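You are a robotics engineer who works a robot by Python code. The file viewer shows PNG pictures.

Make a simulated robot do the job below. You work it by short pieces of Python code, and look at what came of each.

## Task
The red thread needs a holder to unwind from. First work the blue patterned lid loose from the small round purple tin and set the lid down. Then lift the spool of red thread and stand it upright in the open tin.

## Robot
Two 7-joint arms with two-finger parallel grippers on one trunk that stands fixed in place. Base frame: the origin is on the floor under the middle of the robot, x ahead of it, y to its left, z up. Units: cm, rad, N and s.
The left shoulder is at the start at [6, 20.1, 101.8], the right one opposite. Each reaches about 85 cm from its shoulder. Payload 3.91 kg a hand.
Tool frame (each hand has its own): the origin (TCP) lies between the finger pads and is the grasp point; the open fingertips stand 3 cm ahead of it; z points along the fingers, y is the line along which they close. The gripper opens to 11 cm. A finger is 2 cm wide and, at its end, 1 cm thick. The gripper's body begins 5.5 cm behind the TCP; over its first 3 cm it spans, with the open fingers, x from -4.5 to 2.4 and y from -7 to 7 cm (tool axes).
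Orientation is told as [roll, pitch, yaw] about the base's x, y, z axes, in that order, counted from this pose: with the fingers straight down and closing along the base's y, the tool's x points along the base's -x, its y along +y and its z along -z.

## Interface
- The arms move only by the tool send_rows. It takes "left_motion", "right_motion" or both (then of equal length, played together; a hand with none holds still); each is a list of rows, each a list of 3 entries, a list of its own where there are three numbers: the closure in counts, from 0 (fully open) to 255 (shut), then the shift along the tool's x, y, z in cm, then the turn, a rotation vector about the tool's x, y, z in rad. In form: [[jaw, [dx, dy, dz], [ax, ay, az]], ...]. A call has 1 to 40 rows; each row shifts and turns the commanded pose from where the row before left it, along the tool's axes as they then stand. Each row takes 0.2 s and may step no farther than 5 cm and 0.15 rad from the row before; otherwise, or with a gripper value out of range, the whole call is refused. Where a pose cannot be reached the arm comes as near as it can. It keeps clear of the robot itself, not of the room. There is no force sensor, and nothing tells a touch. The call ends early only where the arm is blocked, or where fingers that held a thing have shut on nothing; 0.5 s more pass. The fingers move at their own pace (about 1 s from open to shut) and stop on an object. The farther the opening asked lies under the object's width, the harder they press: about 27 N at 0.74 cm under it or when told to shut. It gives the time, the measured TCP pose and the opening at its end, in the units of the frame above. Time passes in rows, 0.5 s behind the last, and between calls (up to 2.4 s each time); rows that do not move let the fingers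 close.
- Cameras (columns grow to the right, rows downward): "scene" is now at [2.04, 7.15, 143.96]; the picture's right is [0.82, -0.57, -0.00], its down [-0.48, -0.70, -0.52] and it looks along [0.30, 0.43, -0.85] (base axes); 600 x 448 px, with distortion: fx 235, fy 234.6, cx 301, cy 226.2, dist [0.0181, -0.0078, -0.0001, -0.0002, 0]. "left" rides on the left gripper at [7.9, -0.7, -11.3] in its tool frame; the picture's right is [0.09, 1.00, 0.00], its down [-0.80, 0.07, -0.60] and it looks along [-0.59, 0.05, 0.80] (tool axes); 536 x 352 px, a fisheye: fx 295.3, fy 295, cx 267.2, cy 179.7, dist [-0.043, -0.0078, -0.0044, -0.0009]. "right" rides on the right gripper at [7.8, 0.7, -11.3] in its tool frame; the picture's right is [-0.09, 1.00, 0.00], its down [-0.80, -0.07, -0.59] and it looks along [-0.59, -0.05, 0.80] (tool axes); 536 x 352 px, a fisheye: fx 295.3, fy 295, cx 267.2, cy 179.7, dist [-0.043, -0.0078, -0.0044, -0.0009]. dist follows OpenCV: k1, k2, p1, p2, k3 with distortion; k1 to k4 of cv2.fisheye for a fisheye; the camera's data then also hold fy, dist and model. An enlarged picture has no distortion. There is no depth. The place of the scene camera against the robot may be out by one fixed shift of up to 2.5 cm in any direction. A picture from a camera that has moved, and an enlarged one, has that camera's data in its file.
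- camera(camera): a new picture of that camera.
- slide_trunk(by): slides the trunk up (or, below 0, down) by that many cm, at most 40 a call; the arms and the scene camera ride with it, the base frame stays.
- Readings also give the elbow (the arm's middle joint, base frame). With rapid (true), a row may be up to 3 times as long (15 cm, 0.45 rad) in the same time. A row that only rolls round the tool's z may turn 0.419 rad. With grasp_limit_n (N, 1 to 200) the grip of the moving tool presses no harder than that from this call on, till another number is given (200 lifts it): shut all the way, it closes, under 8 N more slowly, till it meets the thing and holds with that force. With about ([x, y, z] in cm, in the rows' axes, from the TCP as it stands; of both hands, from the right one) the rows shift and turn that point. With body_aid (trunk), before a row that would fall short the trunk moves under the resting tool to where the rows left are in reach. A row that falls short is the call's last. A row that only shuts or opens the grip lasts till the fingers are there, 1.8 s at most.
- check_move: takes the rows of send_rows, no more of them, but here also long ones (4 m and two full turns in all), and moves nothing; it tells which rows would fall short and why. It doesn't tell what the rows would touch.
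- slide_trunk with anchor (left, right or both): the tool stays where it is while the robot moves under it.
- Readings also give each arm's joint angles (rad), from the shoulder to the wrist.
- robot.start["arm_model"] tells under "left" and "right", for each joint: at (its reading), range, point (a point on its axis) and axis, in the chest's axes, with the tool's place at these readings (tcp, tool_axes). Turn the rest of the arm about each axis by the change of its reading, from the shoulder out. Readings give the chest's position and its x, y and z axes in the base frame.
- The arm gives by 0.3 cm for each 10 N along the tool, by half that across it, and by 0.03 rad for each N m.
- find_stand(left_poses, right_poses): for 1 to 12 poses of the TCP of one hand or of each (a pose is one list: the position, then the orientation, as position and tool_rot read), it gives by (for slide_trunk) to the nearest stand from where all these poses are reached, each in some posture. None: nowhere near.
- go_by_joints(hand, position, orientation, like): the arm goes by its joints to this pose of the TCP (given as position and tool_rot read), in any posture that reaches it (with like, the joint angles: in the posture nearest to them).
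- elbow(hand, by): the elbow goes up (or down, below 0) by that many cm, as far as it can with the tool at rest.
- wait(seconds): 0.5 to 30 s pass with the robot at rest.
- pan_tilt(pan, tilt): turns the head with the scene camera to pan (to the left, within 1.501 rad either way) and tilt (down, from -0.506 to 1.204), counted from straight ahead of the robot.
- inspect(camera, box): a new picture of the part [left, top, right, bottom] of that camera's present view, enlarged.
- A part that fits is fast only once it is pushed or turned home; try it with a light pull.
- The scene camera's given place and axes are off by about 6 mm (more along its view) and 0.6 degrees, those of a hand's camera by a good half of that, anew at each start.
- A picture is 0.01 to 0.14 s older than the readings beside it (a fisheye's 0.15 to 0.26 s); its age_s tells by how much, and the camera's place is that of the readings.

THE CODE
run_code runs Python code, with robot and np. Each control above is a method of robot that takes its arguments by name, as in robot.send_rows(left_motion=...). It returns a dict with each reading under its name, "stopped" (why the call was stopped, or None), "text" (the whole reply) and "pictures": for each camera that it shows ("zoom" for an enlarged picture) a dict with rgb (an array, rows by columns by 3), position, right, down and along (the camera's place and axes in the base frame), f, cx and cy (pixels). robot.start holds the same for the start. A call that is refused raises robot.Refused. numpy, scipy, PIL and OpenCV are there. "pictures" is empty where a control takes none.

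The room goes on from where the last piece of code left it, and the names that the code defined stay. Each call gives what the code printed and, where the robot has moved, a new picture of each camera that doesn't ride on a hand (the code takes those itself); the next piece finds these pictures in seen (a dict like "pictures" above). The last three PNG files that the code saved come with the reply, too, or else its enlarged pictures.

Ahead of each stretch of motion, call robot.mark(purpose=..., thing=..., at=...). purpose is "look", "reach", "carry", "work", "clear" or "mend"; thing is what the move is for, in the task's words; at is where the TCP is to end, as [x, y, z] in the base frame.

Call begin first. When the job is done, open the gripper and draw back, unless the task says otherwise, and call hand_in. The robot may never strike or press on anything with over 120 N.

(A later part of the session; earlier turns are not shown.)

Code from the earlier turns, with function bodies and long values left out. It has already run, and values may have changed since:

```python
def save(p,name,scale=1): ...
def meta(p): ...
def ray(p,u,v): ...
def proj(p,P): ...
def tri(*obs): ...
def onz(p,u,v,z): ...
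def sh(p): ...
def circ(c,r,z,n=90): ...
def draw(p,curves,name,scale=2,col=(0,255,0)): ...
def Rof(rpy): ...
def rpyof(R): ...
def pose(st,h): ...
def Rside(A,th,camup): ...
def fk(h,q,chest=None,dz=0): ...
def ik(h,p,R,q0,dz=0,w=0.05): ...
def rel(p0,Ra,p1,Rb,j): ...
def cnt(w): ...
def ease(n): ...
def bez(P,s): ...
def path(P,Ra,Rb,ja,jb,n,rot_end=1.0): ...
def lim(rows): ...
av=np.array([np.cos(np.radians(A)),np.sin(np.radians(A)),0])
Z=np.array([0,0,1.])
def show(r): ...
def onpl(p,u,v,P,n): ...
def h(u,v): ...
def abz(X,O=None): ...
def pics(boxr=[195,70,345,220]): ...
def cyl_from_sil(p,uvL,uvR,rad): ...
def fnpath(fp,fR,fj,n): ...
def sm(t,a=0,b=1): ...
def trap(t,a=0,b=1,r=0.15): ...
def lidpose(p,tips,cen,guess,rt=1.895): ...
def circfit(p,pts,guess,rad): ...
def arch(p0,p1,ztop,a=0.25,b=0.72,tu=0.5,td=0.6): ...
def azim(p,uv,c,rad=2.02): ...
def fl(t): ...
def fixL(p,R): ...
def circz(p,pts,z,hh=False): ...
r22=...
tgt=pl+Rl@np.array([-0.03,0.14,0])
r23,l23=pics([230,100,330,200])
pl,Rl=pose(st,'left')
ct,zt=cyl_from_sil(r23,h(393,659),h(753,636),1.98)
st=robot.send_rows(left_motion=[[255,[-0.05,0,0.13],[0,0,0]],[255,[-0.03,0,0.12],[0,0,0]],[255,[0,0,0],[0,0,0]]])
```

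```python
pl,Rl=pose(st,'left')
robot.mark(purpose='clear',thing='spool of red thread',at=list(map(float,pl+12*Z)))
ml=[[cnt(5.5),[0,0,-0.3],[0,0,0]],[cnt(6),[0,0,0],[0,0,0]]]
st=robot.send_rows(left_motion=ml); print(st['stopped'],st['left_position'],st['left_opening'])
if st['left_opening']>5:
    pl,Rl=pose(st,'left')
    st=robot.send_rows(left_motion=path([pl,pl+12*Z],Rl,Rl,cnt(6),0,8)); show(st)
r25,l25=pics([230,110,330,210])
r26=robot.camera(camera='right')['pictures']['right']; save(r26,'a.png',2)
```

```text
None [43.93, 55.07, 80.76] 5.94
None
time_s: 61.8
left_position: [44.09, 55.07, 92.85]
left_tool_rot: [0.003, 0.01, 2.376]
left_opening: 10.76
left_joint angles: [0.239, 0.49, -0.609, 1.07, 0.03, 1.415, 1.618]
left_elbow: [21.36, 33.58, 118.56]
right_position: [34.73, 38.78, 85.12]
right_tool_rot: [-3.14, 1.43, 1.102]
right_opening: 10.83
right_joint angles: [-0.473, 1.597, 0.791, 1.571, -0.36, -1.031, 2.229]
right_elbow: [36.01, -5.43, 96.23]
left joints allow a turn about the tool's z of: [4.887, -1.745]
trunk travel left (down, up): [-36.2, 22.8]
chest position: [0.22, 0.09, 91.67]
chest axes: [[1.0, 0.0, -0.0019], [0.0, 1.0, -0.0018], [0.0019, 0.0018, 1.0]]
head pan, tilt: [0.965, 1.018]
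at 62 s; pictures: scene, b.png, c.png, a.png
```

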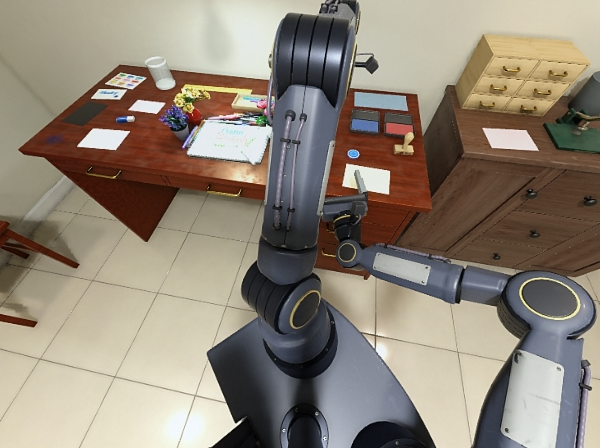

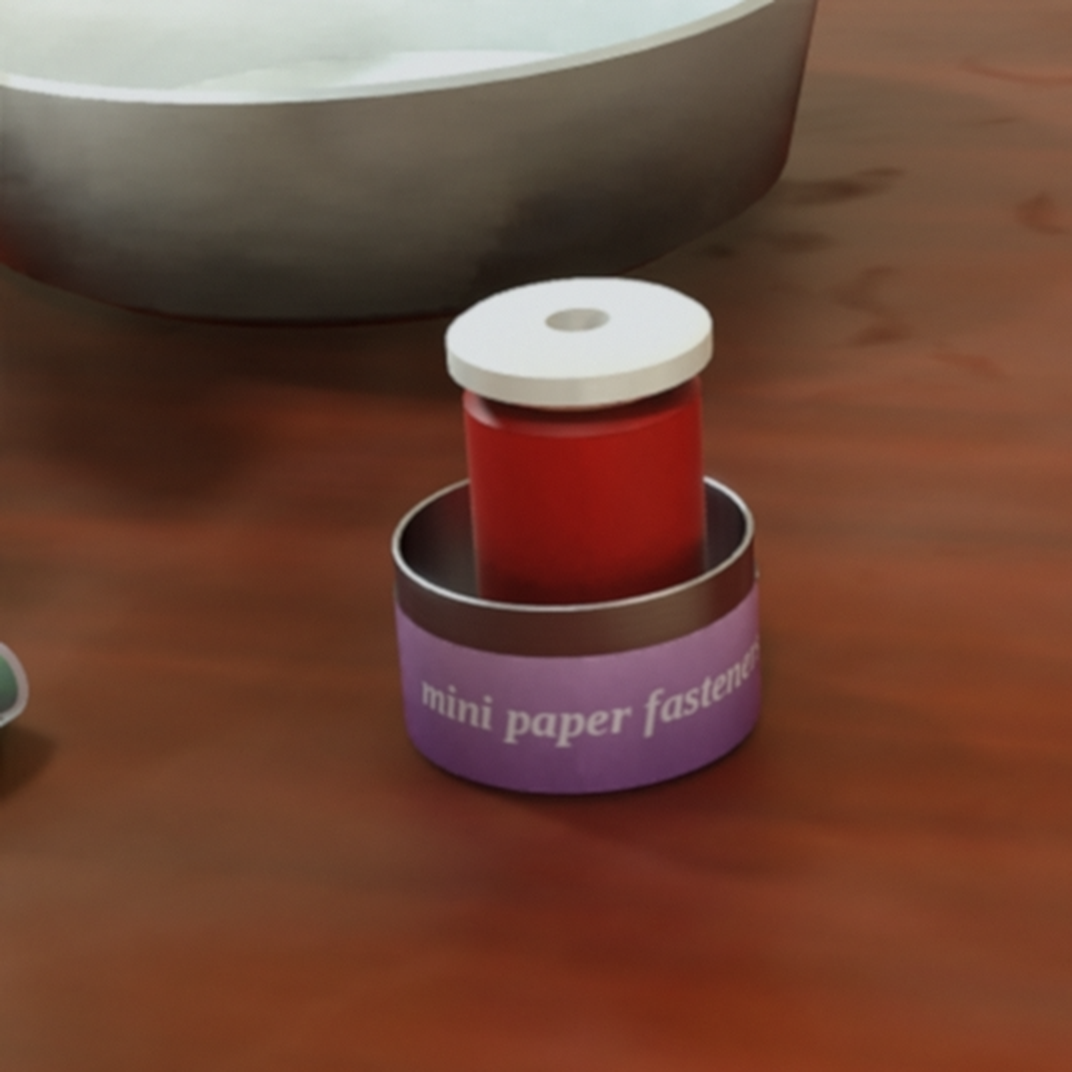

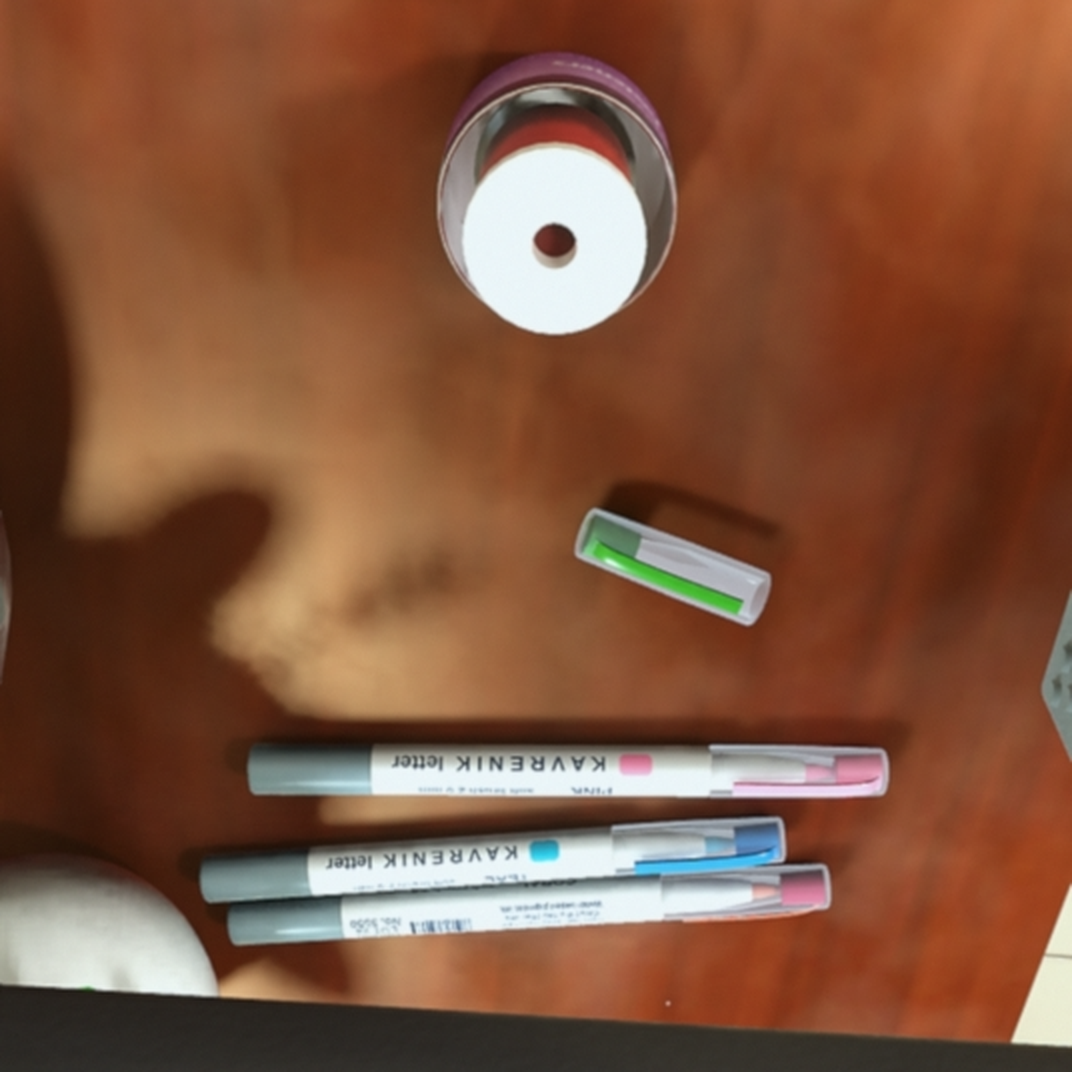

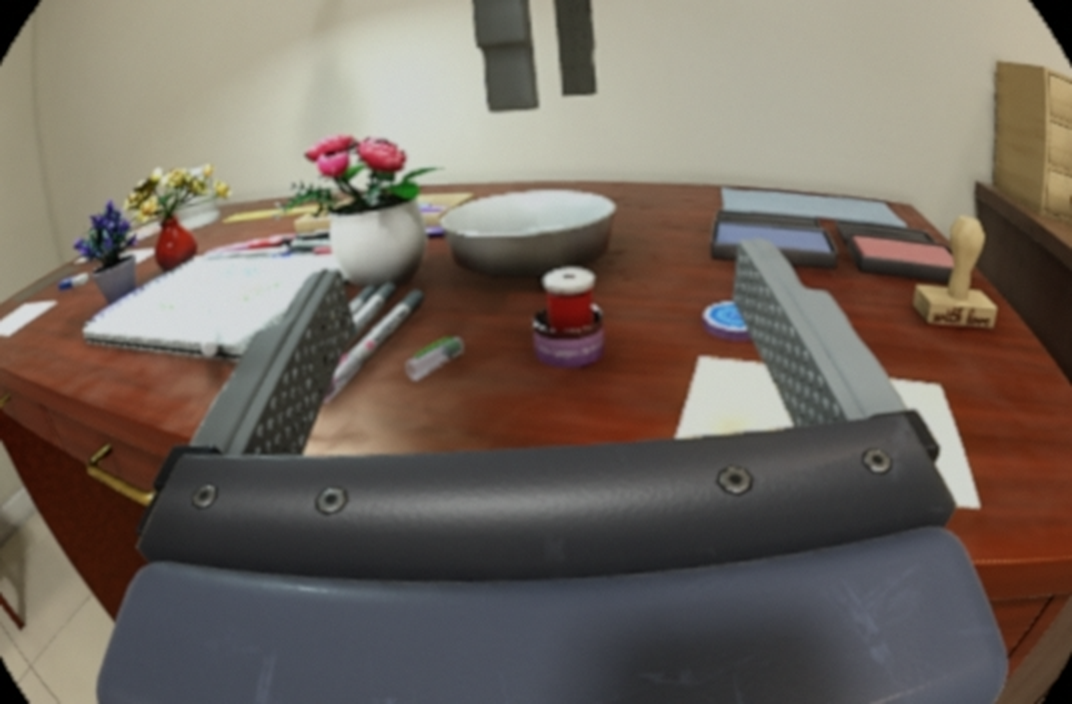

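Request:
hand_in()

```text
Handed in.
```

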